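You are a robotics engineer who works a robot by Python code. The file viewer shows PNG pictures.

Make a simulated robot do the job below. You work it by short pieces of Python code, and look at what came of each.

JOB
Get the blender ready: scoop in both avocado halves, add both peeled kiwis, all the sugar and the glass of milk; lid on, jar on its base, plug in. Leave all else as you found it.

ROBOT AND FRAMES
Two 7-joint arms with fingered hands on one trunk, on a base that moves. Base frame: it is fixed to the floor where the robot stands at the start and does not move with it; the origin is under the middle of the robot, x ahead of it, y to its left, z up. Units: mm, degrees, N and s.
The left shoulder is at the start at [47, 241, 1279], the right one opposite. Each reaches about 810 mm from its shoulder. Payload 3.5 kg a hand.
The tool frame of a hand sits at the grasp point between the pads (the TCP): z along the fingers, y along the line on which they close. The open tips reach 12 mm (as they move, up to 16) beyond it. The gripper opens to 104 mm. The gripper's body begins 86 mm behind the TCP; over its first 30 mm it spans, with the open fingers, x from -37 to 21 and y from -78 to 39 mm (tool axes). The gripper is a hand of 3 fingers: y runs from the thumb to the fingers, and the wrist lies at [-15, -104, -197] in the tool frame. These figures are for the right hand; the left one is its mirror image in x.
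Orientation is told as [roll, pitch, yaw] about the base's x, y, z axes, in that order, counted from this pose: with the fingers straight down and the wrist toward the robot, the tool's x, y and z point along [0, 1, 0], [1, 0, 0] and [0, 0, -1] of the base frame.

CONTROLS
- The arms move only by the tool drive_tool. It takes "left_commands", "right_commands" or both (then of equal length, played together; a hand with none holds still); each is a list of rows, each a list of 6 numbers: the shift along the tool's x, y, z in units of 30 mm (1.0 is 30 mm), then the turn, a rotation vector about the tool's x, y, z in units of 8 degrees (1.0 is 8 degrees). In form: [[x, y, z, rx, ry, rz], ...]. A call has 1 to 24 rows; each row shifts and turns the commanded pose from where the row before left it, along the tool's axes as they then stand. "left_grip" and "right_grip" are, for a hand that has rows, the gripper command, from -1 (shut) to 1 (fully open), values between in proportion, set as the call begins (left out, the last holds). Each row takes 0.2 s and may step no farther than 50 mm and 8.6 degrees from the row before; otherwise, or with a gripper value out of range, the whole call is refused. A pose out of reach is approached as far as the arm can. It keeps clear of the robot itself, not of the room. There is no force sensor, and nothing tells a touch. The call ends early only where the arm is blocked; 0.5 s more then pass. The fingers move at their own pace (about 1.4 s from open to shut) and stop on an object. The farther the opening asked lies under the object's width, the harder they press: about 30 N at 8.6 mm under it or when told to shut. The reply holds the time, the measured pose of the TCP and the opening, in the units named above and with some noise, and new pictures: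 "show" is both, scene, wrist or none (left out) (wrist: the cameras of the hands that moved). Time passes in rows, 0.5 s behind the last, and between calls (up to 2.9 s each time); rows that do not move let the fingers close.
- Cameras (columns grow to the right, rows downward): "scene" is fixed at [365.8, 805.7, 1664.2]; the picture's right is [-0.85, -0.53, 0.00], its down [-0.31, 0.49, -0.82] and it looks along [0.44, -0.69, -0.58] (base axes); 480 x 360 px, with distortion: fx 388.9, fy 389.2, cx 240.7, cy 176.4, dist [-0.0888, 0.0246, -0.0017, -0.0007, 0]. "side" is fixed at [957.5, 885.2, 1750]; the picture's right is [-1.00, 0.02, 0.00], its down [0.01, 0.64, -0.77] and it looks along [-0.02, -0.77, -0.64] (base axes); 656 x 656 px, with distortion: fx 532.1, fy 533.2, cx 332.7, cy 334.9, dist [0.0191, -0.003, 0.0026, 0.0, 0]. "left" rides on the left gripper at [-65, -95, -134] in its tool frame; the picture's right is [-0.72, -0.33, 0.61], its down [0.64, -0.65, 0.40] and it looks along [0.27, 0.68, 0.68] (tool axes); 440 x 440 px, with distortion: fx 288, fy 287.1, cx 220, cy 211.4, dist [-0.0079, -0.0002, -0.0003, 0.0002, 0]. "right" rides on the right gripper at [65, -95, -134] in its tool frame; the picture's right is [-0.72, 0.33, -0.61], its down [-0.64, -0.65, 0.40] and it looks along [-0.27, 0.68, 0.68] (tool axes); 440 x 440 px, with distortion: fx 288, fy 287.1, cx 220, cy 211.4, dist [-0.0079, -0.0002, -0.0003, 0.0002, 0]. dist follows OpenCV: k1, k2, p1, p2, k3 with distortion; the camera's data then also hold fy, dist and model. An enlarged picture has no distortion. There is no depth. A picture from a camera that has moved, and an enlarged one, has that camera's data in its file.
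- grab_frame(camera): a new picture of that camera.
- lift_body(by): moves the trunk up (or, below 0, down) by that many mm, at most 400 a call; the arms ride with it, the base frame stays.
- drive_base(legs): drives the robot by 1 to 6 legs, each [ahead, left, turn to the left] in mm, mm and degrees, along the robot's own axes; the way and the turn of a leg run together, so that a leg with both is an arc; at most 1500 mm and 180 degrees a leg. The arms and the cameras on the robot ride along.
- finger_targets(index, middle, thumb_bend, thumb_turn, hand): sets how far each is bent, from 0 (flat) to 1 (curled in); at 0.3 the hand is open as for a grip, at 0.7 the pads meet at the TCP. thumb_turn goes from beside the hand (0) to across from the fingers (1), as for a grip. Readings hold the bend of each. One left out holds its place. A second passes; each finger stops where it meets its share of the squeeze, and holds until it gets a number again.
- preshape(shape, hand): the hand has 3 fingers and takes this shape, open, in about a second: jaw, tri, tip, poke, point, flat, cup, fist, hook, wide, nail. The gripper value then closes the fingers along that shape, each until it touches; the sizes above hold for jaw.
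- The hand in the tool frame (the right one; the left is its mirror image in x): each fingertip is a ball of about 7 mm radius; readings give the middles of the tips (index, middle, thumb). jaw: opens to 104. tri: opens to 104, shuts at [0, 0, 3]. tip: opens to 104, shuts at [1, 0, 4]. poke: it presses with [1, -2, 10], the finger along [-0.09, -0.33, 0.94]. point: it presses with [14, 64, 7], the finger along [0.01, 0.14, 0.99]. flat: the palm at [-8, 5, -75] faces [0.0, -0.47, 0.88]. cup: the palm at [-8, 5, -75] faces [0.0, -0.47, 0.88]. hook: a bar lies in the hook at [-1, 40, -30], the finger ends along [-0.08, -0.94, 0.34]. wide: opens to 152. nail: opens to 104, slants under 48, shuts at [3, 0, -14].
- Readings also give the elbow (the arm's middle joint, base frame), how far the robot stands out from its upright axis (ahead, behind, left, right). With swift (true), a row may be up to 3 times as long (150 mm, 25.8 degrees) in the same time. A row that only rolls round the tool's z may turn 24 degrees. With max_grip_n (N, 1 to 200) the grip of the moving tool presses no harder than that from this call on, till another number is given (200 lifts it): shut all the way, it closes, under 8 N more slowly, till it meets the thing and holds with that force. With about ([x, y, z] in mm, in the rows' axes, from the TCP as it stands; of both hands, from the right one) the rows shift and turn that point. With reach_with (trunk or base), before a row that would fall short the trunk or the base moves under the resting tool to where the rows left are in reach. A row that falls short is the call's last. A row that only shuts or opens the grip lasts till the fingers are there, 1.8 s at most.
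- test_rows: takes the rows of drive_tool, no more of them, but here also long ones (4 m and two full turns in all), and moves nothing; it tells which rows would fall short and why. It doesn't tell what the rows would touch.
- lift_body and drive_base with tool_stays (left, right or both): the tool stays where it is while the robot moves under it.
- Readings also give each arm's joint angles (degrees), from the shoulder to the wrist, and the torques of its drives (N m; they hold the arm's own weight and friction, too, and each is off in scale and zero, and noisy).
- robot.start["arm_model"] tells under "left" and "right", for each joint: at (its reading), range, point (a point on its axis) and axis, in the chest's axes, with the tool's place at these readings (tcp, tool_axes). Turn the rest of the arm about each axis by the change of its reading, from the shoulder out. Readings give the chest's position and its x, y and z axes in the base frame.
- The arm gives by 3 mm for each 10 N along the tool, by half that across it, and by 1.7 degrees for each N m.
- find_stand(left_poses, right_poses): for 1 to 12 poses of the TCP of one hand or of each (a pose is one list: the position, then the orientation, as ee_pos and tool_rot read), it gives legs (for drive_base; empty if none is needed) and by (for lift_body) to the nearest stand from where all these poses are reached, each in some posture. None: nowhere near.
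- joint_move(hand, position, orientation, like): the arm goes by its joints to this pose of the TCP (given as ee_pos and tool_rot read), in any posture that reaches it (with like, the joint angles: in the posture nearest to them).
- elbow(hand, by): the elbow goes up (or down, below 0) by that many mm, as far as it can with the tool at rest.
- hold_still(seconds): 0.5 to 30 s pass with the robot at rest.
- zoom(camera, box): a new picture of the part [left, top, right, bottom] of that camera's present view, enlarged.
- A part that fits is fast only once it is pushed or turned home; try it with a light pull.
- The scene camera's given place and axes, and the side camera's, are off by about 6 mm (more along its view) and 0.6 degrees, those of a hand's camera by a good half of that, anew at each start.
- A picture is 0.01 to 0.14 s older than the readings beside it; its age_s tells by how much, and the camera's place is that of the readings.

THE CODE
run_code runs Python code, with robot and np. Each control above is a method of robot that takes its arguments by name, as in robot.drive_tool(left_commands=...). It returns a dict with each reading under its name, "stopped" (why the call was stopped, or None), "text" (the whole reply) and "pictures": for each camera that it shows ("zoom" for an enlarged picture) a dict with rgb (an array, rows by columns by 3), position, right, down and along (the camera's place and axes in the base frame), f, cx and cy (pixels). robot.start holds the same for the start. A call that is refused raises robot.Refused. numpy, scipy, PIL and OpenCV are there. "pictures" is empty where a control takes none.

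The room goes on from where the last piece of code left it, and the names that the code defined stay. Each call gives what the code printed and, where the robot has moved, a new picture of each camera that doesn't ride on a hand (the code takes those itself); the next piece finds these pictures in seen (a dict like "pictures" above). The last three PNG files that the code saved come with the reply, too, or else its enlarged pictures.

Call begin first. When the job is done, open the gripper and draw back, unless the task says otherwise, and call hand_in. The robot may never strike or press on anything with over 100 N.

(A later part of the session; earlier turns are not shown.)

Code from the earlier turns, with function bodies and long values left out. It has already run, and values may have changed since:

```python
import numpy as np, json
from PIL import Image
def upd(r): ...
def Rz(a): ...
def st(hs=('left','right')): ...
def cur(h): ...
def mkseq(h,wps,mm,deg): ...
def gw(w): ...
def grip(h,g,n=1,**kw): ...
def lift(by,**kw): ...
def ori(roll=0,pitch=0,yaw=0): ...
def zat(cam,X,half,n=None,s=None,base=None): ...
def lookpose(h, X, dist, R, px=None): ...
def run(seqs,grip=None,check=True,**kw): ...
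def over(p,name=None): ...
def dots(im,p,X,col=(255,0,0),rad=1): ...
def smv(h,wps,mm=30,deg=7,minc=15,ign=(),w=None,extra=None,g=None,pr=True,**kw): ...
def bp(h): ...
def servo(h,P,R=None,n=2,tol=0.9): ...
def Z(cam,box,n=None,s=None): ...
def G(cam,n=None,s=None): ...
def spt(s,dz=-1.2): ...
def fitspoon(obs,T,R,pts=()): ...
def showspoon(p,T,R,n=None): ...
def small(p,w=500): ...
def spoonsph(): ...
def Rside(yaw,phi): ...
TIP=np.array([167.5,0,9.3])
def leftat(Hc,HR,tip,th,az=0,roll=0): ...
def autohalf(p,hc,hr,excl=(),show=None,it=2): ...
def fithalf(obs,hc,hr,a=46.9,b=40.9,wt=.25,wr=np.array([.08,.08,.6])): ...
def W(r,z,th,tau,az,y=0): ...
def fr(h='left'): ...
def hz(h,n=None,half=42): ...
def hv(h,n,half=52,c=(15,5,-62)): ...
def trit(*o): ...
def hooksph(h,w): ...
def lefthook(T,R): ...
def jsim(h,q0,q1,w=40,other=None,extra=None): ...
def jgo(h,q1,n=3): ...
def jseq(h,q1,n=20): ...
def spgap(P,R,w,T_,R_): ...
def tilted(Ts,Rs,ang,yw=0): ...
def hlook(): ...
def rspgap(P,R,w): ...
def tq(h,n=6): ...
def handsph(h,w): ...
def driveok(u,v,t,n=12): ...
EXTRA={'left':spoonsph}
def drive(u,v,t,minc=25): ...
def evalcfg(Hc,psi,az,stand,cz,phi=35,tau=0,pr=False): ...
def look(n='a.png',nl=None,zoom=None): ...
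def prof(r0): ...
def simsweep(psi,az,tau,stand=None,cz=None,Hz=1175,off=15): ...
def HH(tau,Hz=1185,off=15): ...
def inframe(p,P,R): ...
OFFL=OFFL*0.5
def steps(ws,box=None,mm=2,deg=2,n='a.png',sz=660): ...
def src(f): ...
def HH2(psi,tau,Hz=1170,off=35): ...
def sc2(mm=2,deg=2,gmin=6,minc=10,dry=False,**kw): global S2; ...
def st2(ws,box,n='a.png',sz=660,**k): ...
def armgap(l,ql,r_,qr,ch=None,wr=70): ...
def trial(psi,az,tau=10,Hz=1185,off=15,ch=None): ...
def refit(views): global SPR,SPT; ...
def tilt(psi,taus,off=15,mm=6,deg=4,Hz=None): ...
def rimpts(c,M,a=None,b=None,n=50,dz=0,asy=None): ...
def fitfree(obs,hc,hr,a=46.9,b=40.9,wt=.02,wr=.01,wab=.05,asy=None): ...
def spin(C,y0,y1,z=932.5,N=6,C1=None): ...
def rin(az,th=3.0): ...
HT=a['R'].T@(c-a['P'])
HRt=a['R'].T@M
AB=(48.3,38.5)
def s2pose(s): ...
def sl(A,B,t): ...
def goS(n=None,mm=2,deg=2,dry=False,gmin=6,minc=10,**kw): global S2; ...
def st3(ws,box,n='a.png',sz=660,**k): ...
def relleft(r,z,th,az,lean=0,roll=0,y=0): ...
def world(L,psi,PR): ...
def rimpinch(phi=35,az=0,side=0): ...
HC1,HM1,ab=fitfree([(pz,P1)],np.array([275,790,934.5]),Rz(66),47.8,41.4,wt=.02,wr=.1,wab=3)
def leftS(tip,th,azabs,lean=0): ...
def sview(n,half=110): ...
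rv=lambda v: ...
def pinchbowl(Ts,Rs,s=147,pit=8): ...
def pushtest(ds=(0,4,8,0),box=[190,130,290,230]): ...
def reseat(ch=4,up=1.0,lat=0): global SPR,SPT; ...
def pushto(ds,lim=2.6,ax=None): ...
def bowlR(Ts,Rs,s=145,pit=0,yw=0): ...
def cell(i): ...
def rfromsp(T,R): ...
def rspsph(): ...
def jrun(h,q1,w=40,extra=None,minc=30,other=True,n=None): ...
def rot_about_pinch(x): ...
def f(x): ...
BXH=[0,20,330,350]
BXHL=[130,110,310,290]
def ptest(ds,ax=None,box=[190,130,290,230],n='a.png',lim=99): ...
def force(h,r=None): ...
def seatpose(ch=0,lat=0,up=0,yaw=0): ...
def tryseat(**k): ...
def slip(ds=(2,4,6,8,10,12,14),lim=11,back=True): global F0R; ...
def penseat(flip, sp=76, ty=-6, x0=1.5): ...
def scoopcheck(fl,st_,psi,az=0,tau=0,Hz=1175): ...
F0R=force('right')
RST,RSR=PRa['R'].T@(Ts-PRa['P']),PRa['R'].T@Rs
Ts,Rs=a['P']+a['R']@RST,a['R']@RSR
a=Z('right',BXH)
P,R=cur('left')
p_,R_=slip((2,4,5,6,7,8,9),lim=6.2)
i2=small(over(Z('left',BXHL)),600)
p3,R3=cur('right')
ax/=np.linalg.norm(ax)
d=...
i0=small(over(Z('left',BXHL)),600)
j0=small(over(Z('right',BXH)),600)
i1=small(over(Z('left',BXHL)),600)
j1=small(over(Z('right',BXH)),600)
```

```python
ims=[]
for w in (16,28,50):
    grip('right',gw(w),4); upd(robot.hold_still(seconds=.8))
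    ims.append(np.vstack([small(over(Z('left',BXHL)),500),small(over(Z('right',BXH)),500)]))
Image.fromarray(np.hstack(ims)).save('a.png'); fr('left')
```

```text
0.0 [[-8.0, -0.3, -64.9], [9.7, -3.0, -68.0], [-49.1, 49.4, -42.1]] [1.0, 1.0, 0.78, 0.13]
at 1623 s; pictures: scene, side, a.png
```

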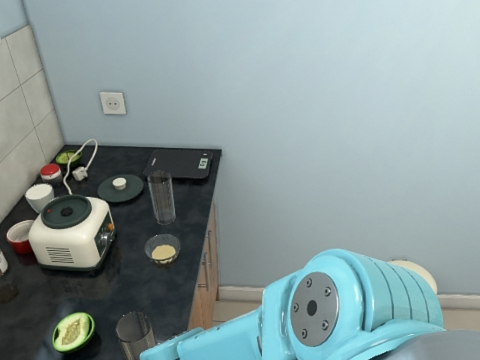

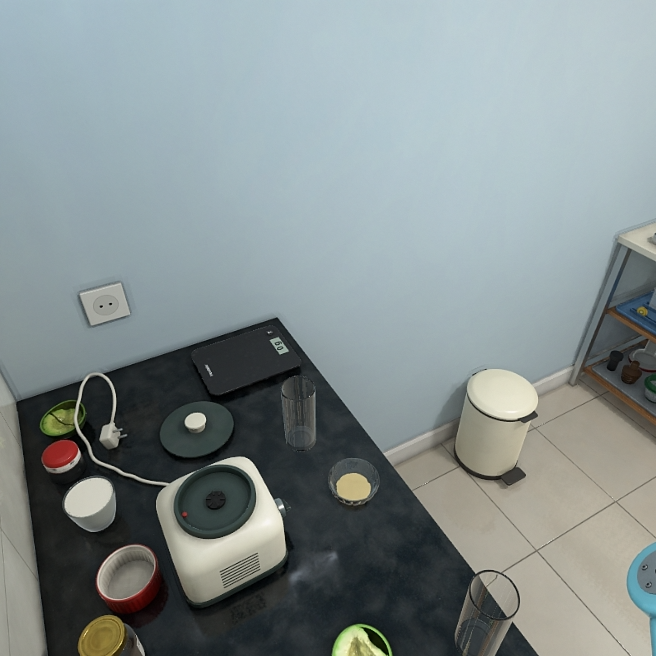

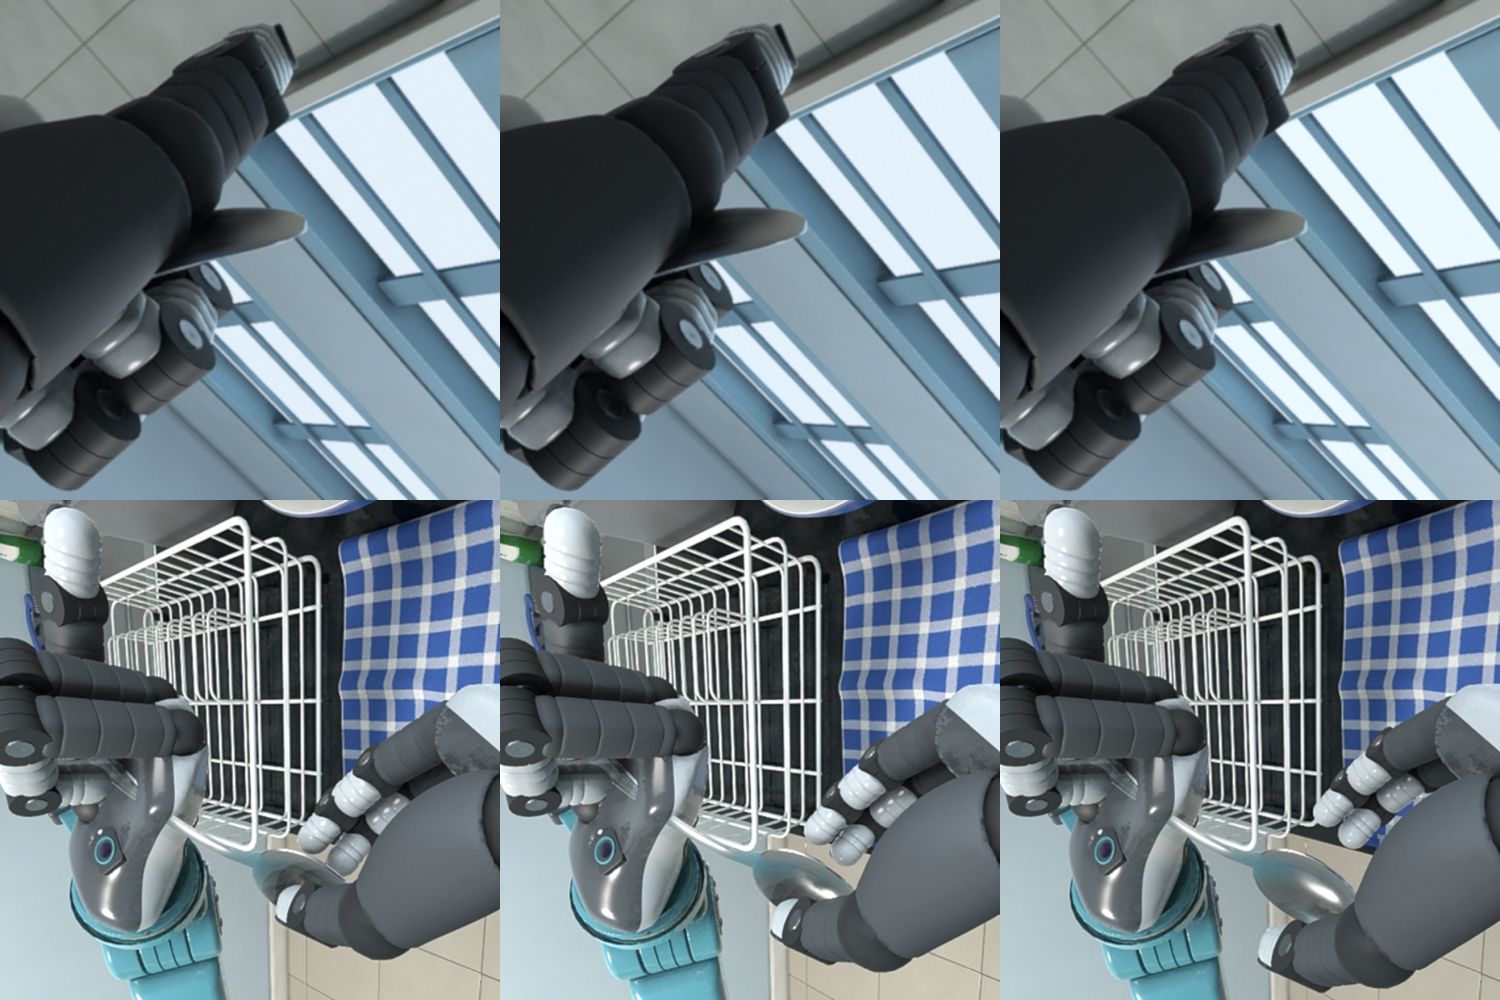

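```python
EXTRA.pop('right',None); EXTRA['left']=spoonsph
b=G('left'); a=G('right'); SPT,SPR=b['R'].T@(a['P']+a['R']@RST-b['P']),b['R'].T@a['R']@RSR
p,R=cur('right'); smv('right',[(p-R[:,2]*45+Rs[:,0]*15,R),(p-R[:,2]*60+Rs[:,0]*40,R)],8,5,w=50)
PA1,B1=sview('a.png',95); PL1=Z('left',BXHL)
Rq=Rside(105,25); Pq=np.array([150,1350,1160.])+[10,0,0]-Rz(105)@[80,0,0]
smv('right',[(Pq,Rq)],10,5,w=50)
PA2,B2=sview('b.png',95); showspoon(PL1,B1['P']+B1['R']@SPT,B1['R']@SPR,'c.png');
```

```text
right ikerr 0.1 q [ 24.3  32.1 -23.  100.6  87.8 -73.   80.1] elb [ -31.6  939.1 1168.6] [('jar', (28, 10, 10)), ('jhandle', (41, 7, 11)), ('spout', (104, 10, 33)), ('glassA', (124, 6, 49))]
right ikerr 0.2 q [  9.5  36.2 -16.5 116.9  73.3 -46.5  40.6] elb [ -90.8  907.7 1157.2] [('jar', (29, 0, 10)), ('jhandle', (41, 3, 13)), ('spout', (104, 1, 33)), ('glassA', (126, 0, 49))]
at 1629 s; pictures: scene, side, a.png, b.png, c.png
```

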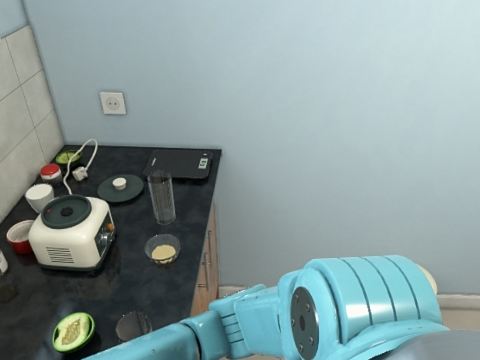

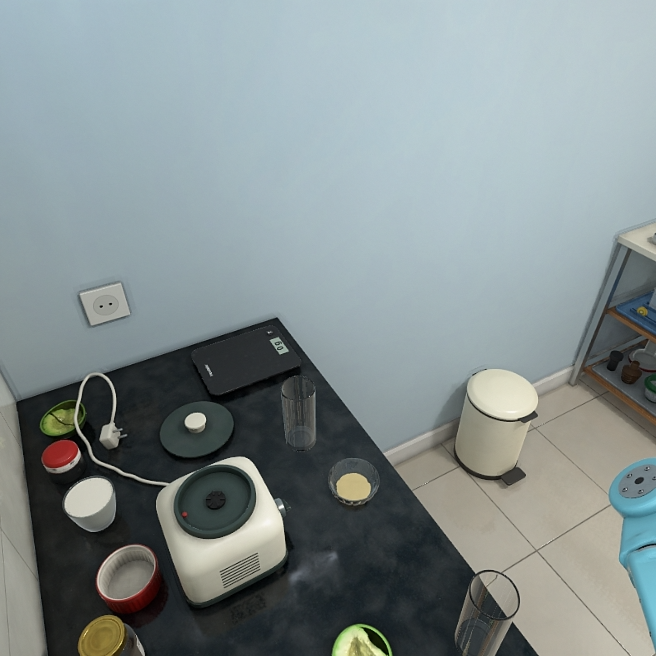

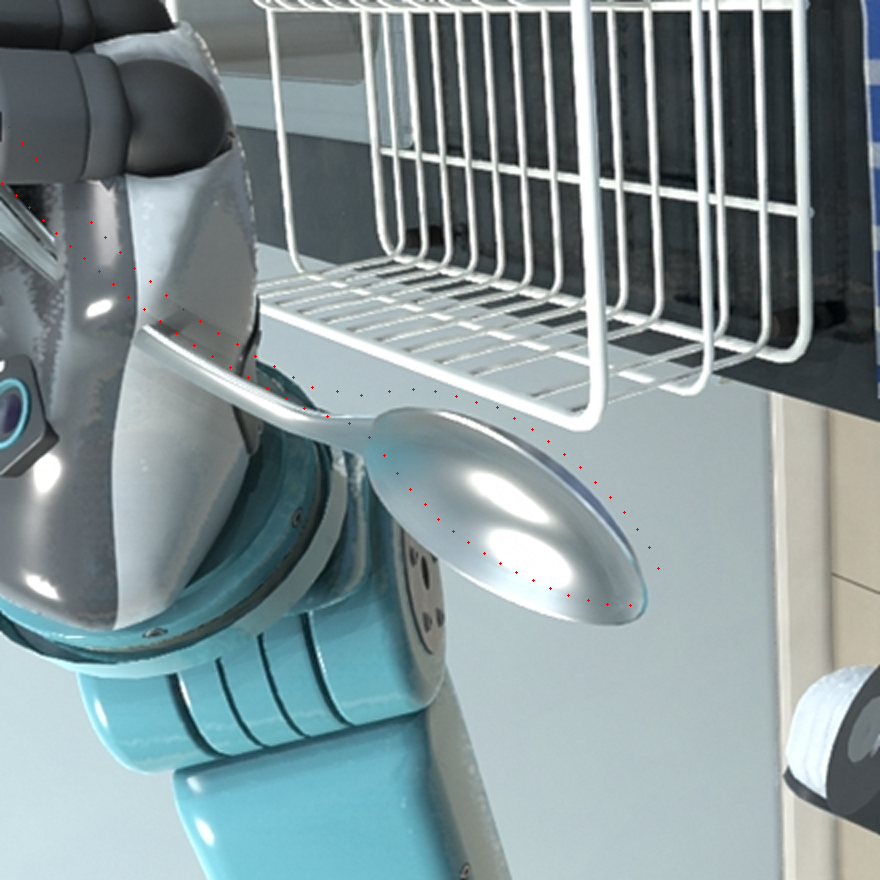

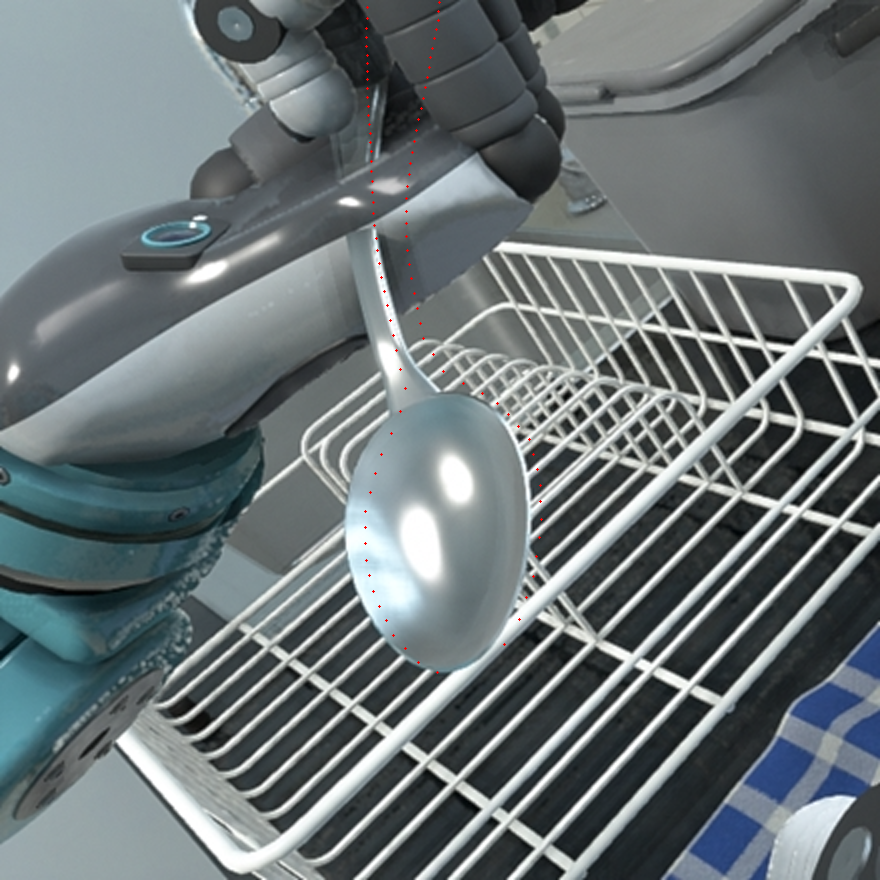

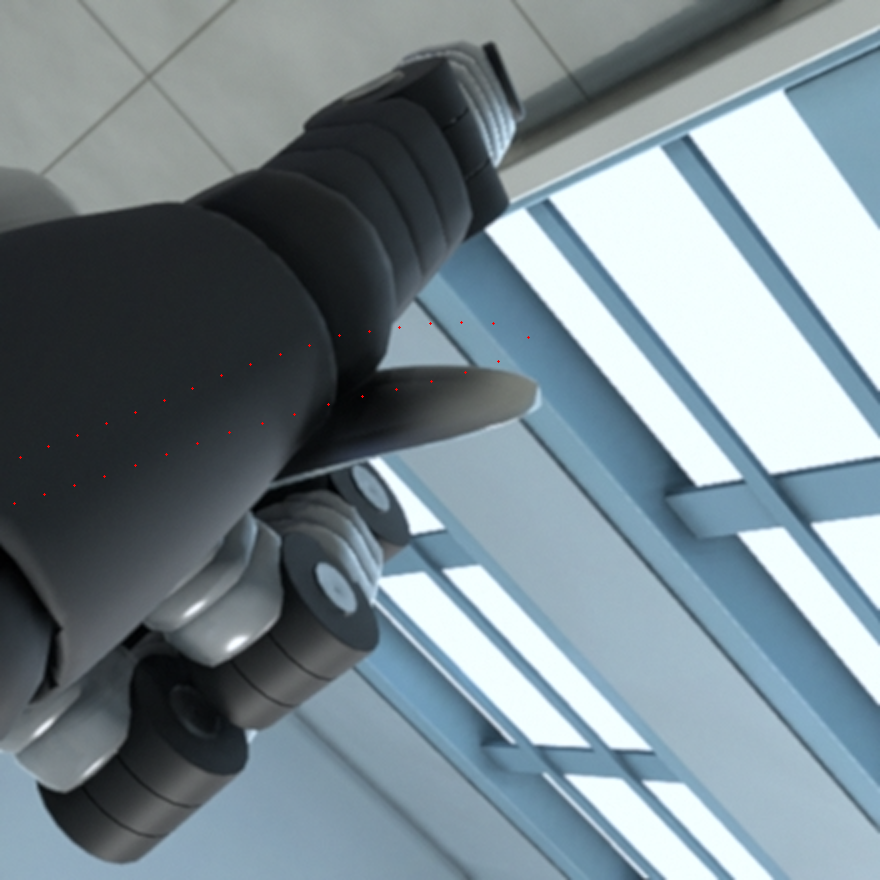

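```python
PT1=np.array([(375,420),(400,409),(440,409),(490,427),(540,460),(590,505),(625,548),(645,590),(643,615),(620,625),(580,622),(530,608),(480,585),(430,548),(390,505),(368,465),(340,418),(330,446),(290,402),(280,428),(200,352),(195,380)],float)
PT2=np.array([(395,410),(440,393),(480,400),(510,428),(527,480),(530,540),(520,600),(495,645),(470,666),(440,671),(410,660),(378,630),(355,585),(345,530),(350,480),(370,438),(385,385),(415,368),(367,320),(394,315),(352,255),(378,245)],float)
PT3=np.array([(380,371),(440,365),(500,369),(500,421),(440,440),(380,457),(300,479)],float)
obs=[(inframe(PA1,B1['P'],B1['R']),PT1),(inframe(PA2,B2['P'],B2['R']),PT2),(inframe(PL1,B1['P'],B1['R']),PT3)]
T_,R_,e=fitspoon(obs,SPT,SPR,pts=[(obs[2][0],0,540,396)]); print(e,T_,R_.round(2).tolist(),T_+R_@TIP,'old',SPT+SPR@TIP); SPT,SPR=T_,R_
b=B2; Image.fromarray(np.hstack([small(showspoon(PA1,B1['P']+B1['R']@SPT,B1['R']@SPR),600),small(showspoon(PA2,b['P']+b['R']@SPT,b['R']@SPR),600),small(showspoon(PL1,B1['P']+B1['R']@SPT,B1['R']@SPR),600)])).save('a.png')
st(); print(HT,HRt.round(2).tolist(),AB,OFFL)
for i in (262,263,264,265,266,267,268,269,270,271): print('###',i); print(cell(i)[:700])
```

```text
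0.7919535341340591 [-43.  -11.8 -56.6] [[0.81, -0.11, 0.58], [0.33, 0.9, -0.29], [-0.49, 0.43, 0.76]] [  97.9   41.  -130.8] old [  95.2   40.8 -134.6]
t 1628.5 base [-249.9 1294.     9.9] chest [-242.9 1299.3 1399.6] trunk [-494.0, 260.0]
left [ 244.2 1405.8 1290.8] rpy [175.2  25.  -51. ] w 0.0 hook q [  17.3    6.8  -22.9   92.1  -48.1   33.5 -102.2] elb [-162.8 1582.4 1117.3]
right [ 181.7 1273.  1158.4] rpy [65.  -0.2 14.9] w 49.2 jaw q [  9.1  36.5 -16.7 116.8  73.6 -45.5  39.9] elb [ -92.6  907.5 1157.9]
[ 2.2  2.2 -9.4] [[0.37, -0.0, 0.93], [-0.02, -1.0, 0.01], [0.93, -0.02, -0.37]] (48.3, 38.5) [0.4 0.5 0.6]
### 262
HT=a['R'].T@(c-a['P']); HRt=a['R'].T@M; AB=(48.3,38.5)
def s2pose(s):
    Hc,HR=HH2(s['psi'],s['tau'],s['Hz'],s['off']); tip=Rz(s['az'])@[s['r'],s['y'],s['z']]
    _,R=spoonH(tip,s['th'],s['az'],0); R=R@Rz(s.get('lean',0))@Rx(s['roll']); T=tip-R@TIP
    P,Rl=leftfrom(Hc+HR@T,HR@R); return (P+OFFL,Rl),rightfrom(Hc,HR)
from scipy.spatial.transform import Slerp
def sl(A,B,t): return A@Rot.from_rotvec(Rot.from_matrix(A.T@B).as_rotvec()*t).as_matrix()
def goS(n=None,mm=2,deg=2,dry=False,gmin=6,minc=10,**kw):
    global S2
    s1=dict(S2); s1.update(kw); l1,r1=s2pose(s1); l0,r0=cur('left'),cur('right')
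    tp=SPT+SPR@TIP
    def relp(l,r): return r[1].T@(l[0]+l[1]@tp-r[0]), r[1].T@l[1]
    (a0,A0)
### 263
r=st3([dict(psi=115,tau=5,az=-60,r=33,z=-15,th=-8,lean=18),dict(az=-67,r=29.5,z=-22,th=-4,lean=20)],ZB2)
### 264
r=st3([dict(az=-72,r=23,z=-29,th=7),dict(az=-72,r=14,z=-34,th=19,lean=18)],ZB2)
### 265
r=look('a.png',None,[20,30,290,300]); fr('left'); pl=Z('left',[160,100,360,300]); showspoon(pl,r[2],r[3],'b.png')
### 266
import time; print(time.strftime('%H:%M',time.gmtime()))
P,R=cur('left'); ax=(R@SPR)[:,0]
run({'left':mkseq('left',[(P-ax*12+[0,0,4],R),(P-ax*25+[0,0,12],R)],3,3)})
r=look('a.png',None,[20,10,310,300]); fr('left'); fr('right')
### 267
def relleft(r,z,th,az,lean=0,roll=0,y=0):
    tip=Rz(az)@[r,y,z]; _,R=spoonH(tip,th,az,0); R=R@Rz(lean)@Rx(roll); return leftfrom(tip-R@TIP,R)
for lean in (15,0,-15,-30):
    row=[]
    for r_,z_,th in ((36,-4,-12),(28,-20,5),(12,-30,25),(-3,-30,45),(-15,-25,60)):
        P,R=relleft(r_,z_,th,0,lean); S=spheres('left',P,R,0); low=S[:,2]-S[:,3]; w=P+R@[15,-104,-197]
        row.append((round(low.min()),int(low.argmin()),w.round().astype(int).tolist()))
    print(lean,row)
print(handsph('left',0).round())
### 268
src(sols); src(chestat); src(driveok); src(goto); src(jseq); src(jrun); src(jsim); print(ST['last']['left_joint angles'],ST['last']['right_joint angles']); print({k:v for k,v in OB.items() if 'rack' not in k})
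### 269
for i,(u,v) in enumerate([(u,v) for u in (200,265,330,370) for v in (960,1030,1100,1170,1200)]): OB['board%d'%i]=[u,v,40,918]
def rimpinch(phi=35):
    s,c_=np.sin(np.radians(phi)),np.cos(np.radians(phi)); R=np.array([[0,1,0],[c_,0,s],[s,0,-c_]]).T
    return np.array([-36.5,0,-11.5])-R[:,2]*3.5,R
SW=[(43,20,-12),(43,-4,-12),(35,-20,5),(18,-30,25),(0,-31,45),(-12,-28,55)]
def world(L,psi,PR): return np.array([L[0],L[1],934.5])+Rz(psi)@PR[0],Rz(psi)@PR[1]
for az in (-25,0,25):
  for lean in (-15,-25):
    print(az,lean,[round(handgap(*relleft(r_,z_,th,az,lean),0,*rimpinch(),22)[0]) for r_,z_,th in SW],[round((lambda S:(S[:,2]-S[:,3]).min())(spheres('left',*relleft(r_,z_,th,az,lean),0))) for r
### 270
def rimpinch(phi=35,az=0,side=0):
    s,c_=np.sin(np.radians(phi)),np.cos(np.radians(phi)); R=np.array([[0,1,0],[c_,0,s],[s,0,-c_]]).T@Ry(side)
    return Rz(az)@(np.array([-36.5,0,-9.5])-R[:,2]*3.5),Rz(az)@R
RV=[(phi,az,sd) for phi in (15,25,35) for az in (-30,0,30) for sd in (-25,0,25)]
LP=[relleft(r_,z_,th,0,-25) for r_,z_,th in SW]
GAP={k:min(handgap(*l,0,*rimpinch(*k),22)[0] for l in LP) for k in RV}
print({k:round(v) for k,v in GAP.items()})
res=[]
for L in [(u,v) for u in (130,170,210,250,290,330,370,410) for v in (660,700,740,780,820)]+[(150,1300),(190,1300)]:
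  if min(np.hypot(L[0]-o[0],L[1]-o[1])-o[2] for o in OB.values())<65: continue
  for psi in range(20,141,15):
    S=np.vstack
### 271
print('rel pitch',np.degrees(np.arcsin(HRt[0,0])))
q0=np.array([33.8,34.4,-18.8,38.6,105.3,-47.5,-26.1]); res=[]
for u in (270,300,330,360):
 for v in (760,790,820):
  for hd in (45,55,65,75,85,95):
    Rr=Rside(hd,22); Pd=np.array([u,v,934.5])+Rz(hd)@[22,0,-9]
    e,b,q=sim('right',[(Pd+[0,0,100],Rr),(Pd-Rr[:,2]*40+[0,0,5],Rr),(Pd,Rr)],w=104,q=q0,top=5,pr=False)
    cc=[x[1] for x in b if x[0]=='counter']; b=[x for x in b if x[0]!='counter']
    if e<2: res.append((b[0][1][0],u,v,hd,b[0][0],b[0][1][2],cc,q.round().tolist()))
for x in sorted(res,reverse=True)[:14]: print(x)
at 1629 s; pictures: a.png
```

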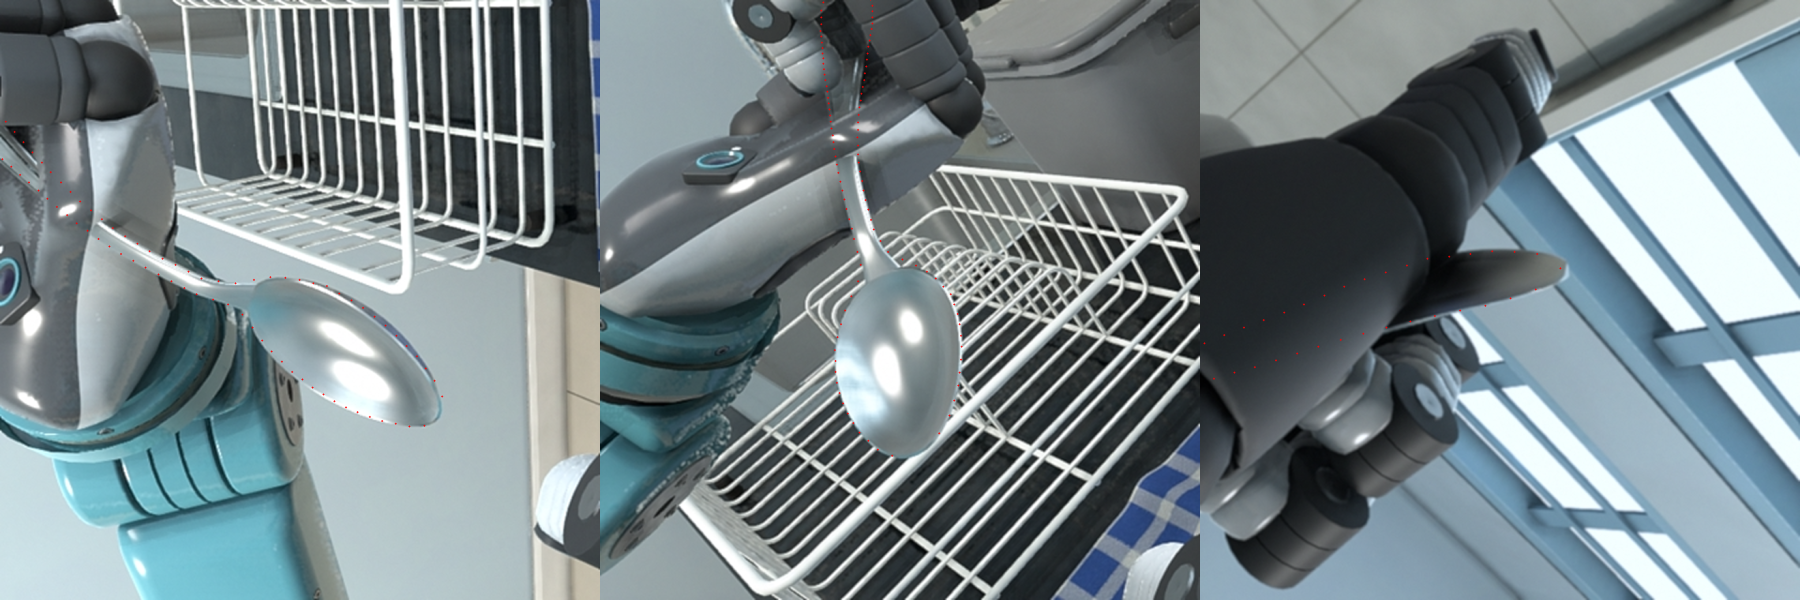

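```python
P,R=cur('right'); smv('right',[(P+[10,-40,90],Rside(100,35))],12,5,w=50,g=1)
P,R=cur('left'); smv('left',[(P+[0,10,40],R)],10,4,w=0,extra=spoonsph())
drive(-257,1157,0); lift(-40); st()
X=np.array([273,788,935.]); Rl=ori(0,15,-20); Pl=lookpose('right',X,230,Rl,(130,200))
P,R=cur('right'); wr=[(np.array([270,1000,1200.]),Rside(85,50)),(np.array([280,880,1170.]),ori(0,10,-15)),(Pl,Rl)]
smv('right',wr,18,6,w=104,minc=20)
pz=zat('right',X,75,'a.png')
```

```text
right ikerr 0.0 q [ 20.7  45.3 -11.2 128.7  66.7 -62.   62.1] elb [ -48.7  875.7 1204.4] [('jar', (76, 0, 13)), ('jhandle', (77, 0, 16)), ('spout', (126, 0, 10)), ('glassA', (143, 0, 46))]
left ikerr 0.2 q [ 20.5  10.9 -24.9  97.7 -49.3  27.6 -95.4] elb [-152.5 1605.3 1125.5] [('rack0', (94, 0, 52)), ('rack1', (103, 0, 38)), ('rack2', (117, 0, 38)), ('rackb0', (138, 0, 52))]
  dev left [-0.3  0.9  3.1] 0.2
drive clearance (114, 'rack0')
t 1635.5 base [-253.9 1158.3    0. ] chest [-244.1 1160.7 1361.5] trunk [-454.0, 300.0]
left [ 250.8 1191.4 1290.8] rpy [175.2  25.1 -60.8] w 0.0 hook q [ 19.4   9.6 -23.1  99.3 -54.2  28.6 -91.5] elb [-109.5 1441.4 1085.4]
right [ 167.1 1019.6 1209.1] rpy [55.1 -0.2  0.1] w 96.4 jaw q [ 20.7  50.  -13.6 130.   67.  -57.1  64.3] elb [-131.4  693.7 1181.9]
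right ikerr 0.0 q [ 40.7  57.  -43.1  86.   50.7 -71.7  40.8] elb [ -93.8  678.2 1232.7] [('glassA', (46, 21, 32)), ('counter', (70, 25, 19)), ('base', (87, 25, 13)), ('seat', (134, 25, 13))]
at 1642 s; pictures: scene, side, a.png
```

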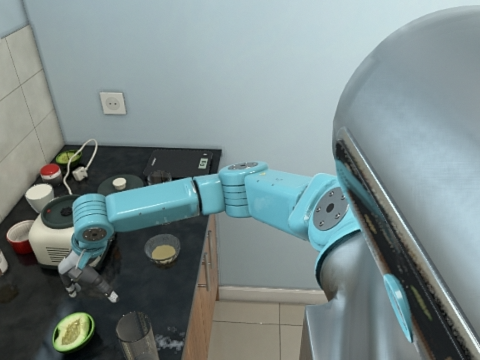

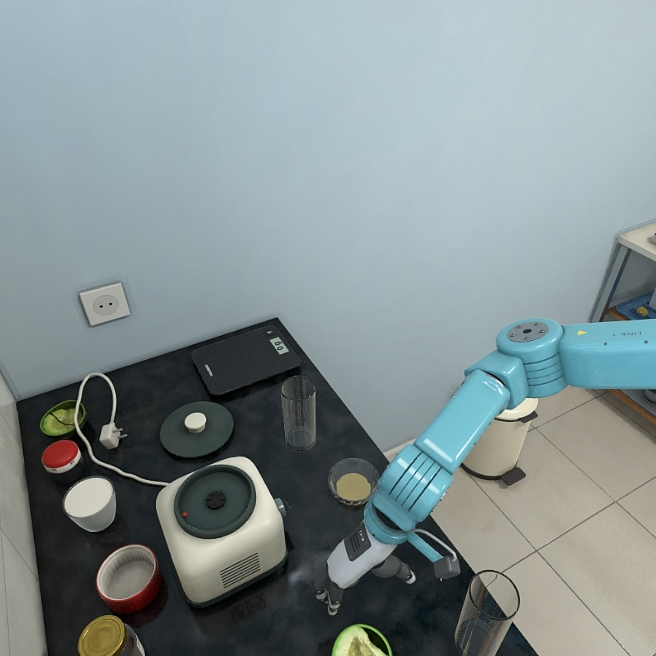

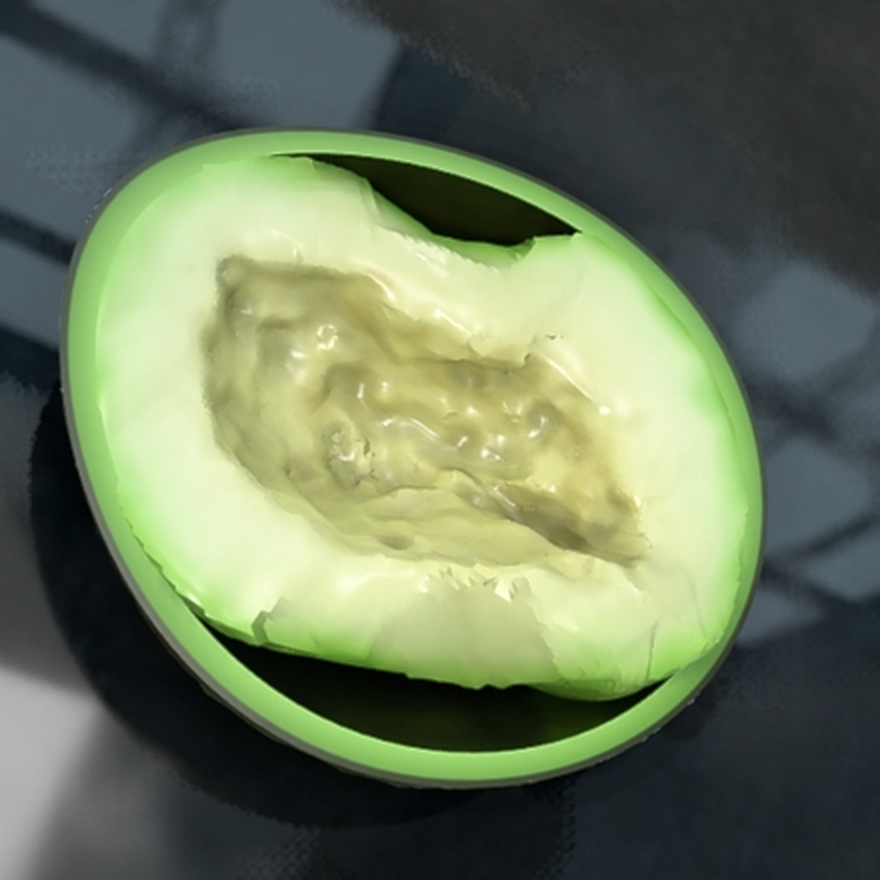

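```python
P1=np.array([(62,350),(70,270),(100,205),(150,160),(220,133),(300,128),(380,134),(460,152),(540,185),(620,235),(690,305),(740,385),(765,470),(762,560),(735,640),(680,710),(610,757),(530,781),(450,784),(370,771),(290,738),(210,683),(145,605),(95,510),(70,430)],float)
HC1,HM1,ab=fitfree([(pz,P1)],HC1,HM1,47.8,41.4,wt=.02,wr=.1,wab=3); AB0=ab
hd=np.degrees(np.arctan2(HM1[1,0],HM1[0,0])); Rr=Rside(hd-1,22); Pd=np.r_[HC1[:2],934.8]+Rz(hd)@[23,0,-9]; print(Pd)
wr=[(Pd+Rz(hd)@[-30,0,110],Rr),(Pd+Rz(hd)@[-30,0,35],Rr),(Pd+Rz(hd)@[-22,0,6],Rr)]
smv('right',wr,12,5,w=104,minc=6); servo('right',wr[-1][0],n=1)
a=G('right',s=2); im=over(a); dots(im,a,rimpts(HC1,HM1,*AB0)); Image.fromarray(im).save('a.png'); sd=zat('side',HC1,60,'b.png'); st(['right']); fr('right')
```

```text
c [273.4 788.8 935.3] head 66.5 n [0. 0. 1.] ab 47.8 41.4 dx [ 1.1  0.1 -0.6  1.8  1.3 -1.8] rms 0.31
[282.5 809.9 925.8]
right ikerr 0.0 q [ 17.8  31.1  -1.9  46.9 120.6 -44.6 -28. ] elb [-126.1  765.  1119.5] [('counter', (12, 24, 19)), ('sugar', (34, 24, 38)), ('glassA', (58, 24, 39)), ('base', (88, 0, 13))]
at [272.7 789.  932. ] err [-1.  -0.8  0.1]
out of view 362.93565285582616 661.6330785930875
t 1650.4 base [-253.9 1158.3    0. ] chest [-244.6 1160.1 1361.4] trunk [-454.0, 300.0]
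right [273.3 788.7 932.2] rpy [ 67.9   0.1 -24.6] w 96.4 jaw q [ 17.1  31.   -0.8  48.1 119.1 -44.5 -26.9] elb [-128.6  763.8 1115.4]
96.4 [[5.2, 57.7, 3.0], [-10.9, 58.7, 3.8], [0.6, -59.0, 1.2]] [0.31, 0.3, 0.35, 0.97]
at 1651 s; pictures: scene, side, a.png
```

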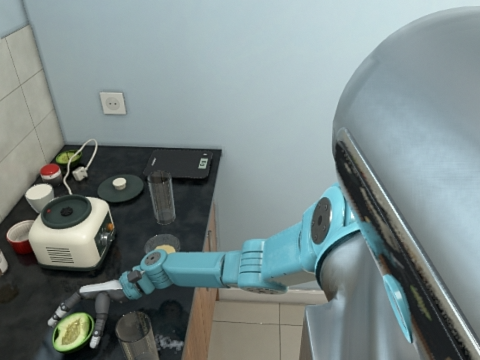

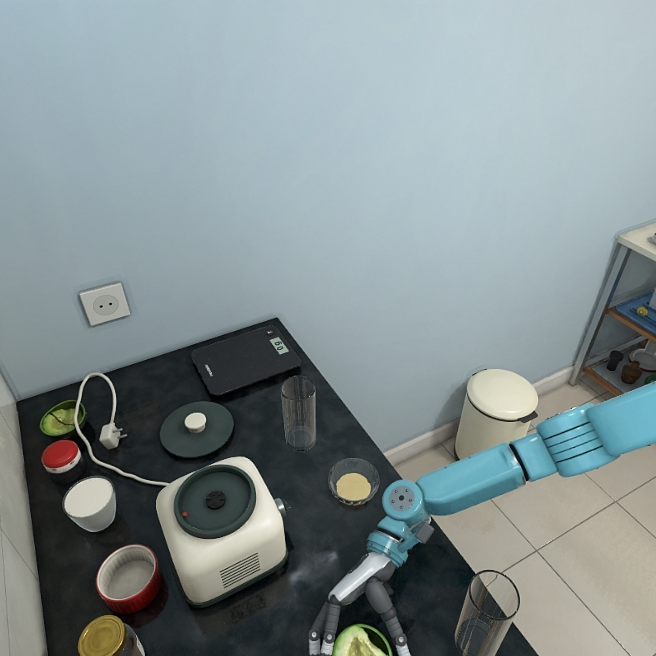

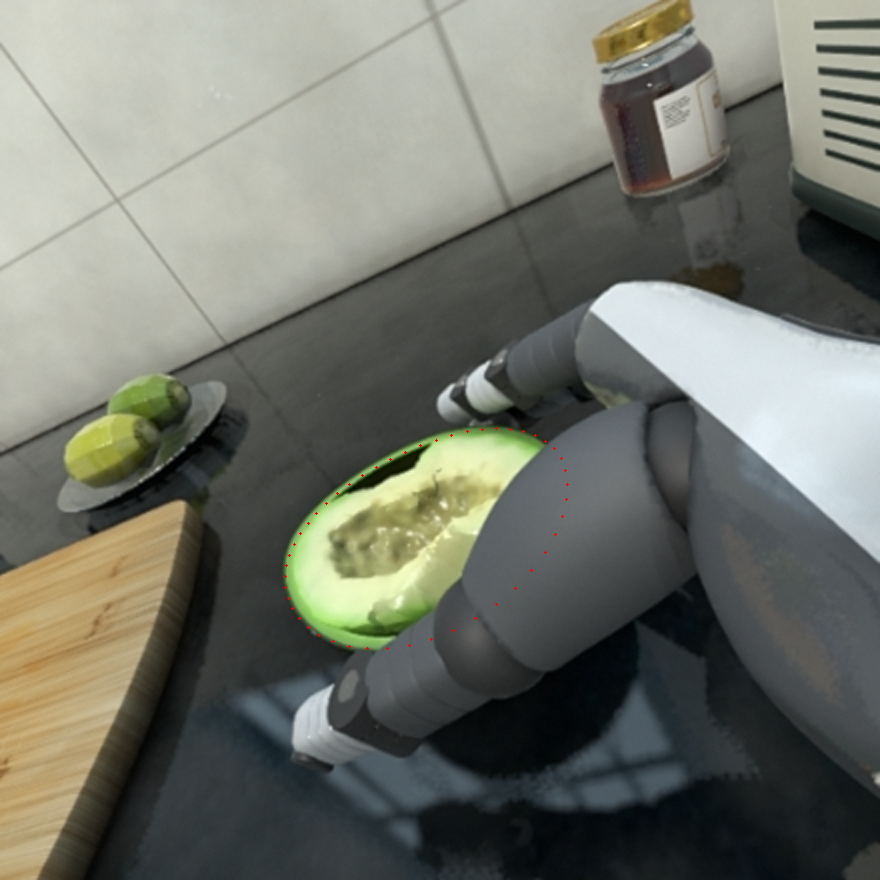

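```python
OFR=cur('right')[0]-bp('right')[0]
smv('right',[(Pd+OFR+[0,0,0.5],Rr)],4,3,w=104,minc=4); 
ZB3=[110,160,340,390]
a=Z('right',ZB3); im1=over(a); dots(im1,a,rimpts(HC1,HM1,*AB0)); s1=Z('scene',[30,270,130,360])
grip('right',-1,10,max_grip_n=9); upd(robot.hold_still(seconds=1)); fr('right')
a=Z('right',ZB3); im2=over(a); dots(im2,a,rimpts(HC1,HM1,*AB0)); s2=Z('scene',[30,270,130,360])
Image.fromarray(np.hstack([im1,im2])).save('a.png'); Image.fromarray(np.hstack([small(s1,500),small(s2,500)])).save('b.png')
```

```text
right ikerr 0.2 q [ 19.   28.5  -2.   46.7 118.2 -42.9 -27.8] elb [-119.1  776.9 1114.8] [('counter', (7, 5, 19)), ('sugar', (36, 0, 38)), ('glassA', (40, 5, 39)), ('board0', (80, 5, 32))]
70.5 [[6.4, 44.7, 5.7], [-10.4, 31.6, 3.6], [0.0, -40.5, 3.8]] [0.4, 0.51, 0.42, 0.99]
at 1658 s; pictures: scene, side, a.png, b.png
```

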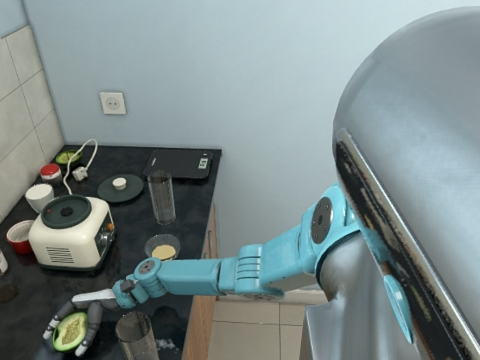

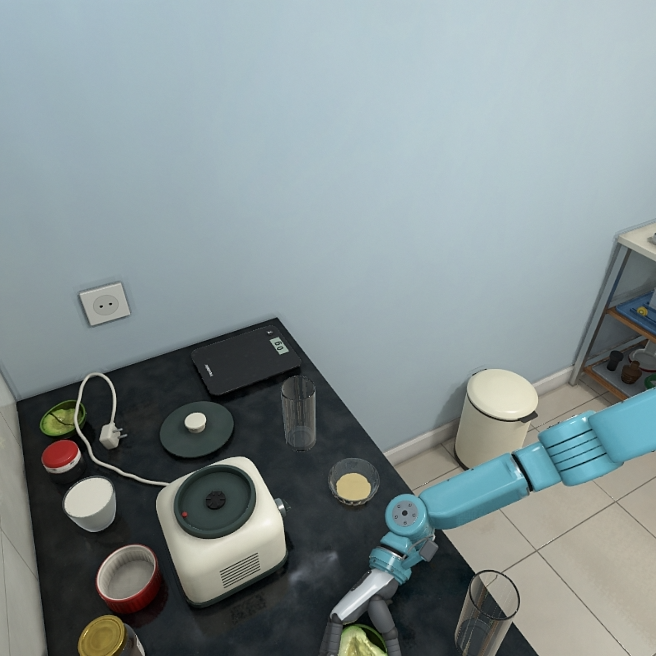

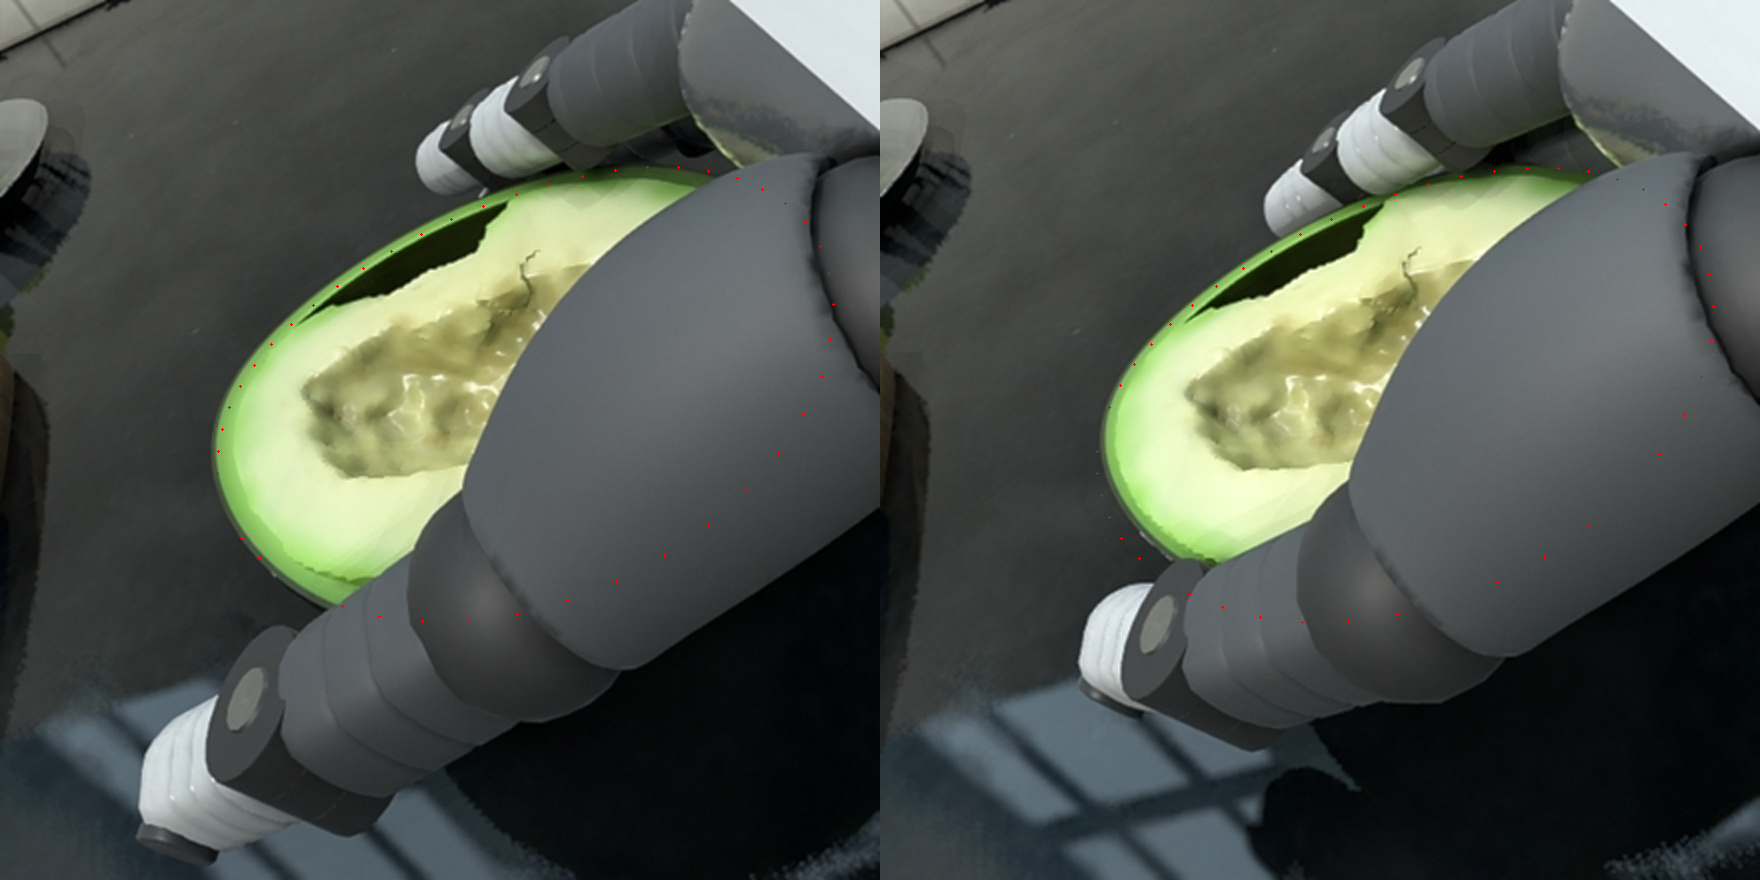

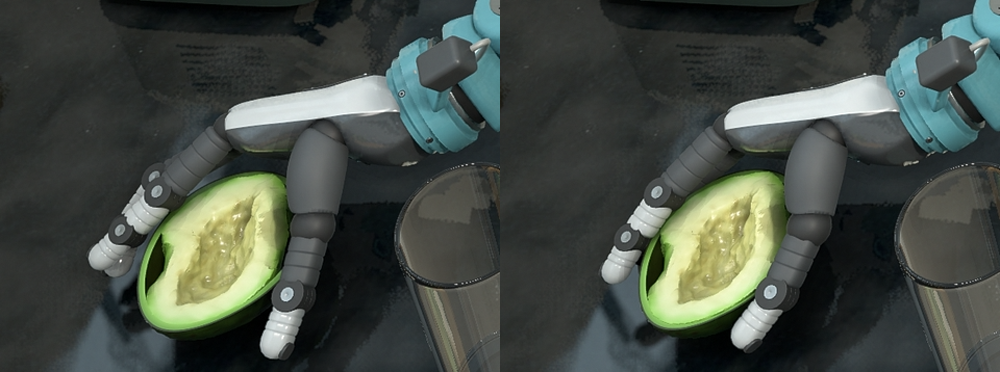

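```python
a=G('right'); HT=a['R'].T@(HC1-a['P'])+[0,2,0]; HRt=a['R'].T@Rz(hd); AB=(48.3,39.5); print(HT)
def avosph(): return np.array([np.r_[HT+HRt@[x,0,-8],r] for x,r in ((0,36),(18,30),(-18,30))])
EXTRA['right']=avosph
P,R=cur('right'); run({'right':mkseq('right',[(P+[0,0,25],R)],3,3)}); upd(robot.hold_still(seconds=1.5)); fr('right')
a=Z('right',ZB3); im2=over(a); dots(im2,a,rimpts(a['P']+a['R']@HT,a['R']@HRt,*AB)); Image.fromarray(im2).save('a.png'); Z('scene',[30,260,130,360],'b.png');
```

```text
[ -1.6   2.2 -24.9]
50.3 [[5.8, 34.8, 4.4], [-11.8, 27.7, 6.0], [0.9, -33.9, 1.8]] [0.48, 0.53, 0.5, 0.99]
at 1662 s; pictures: scene, side, a.png, b.png
```

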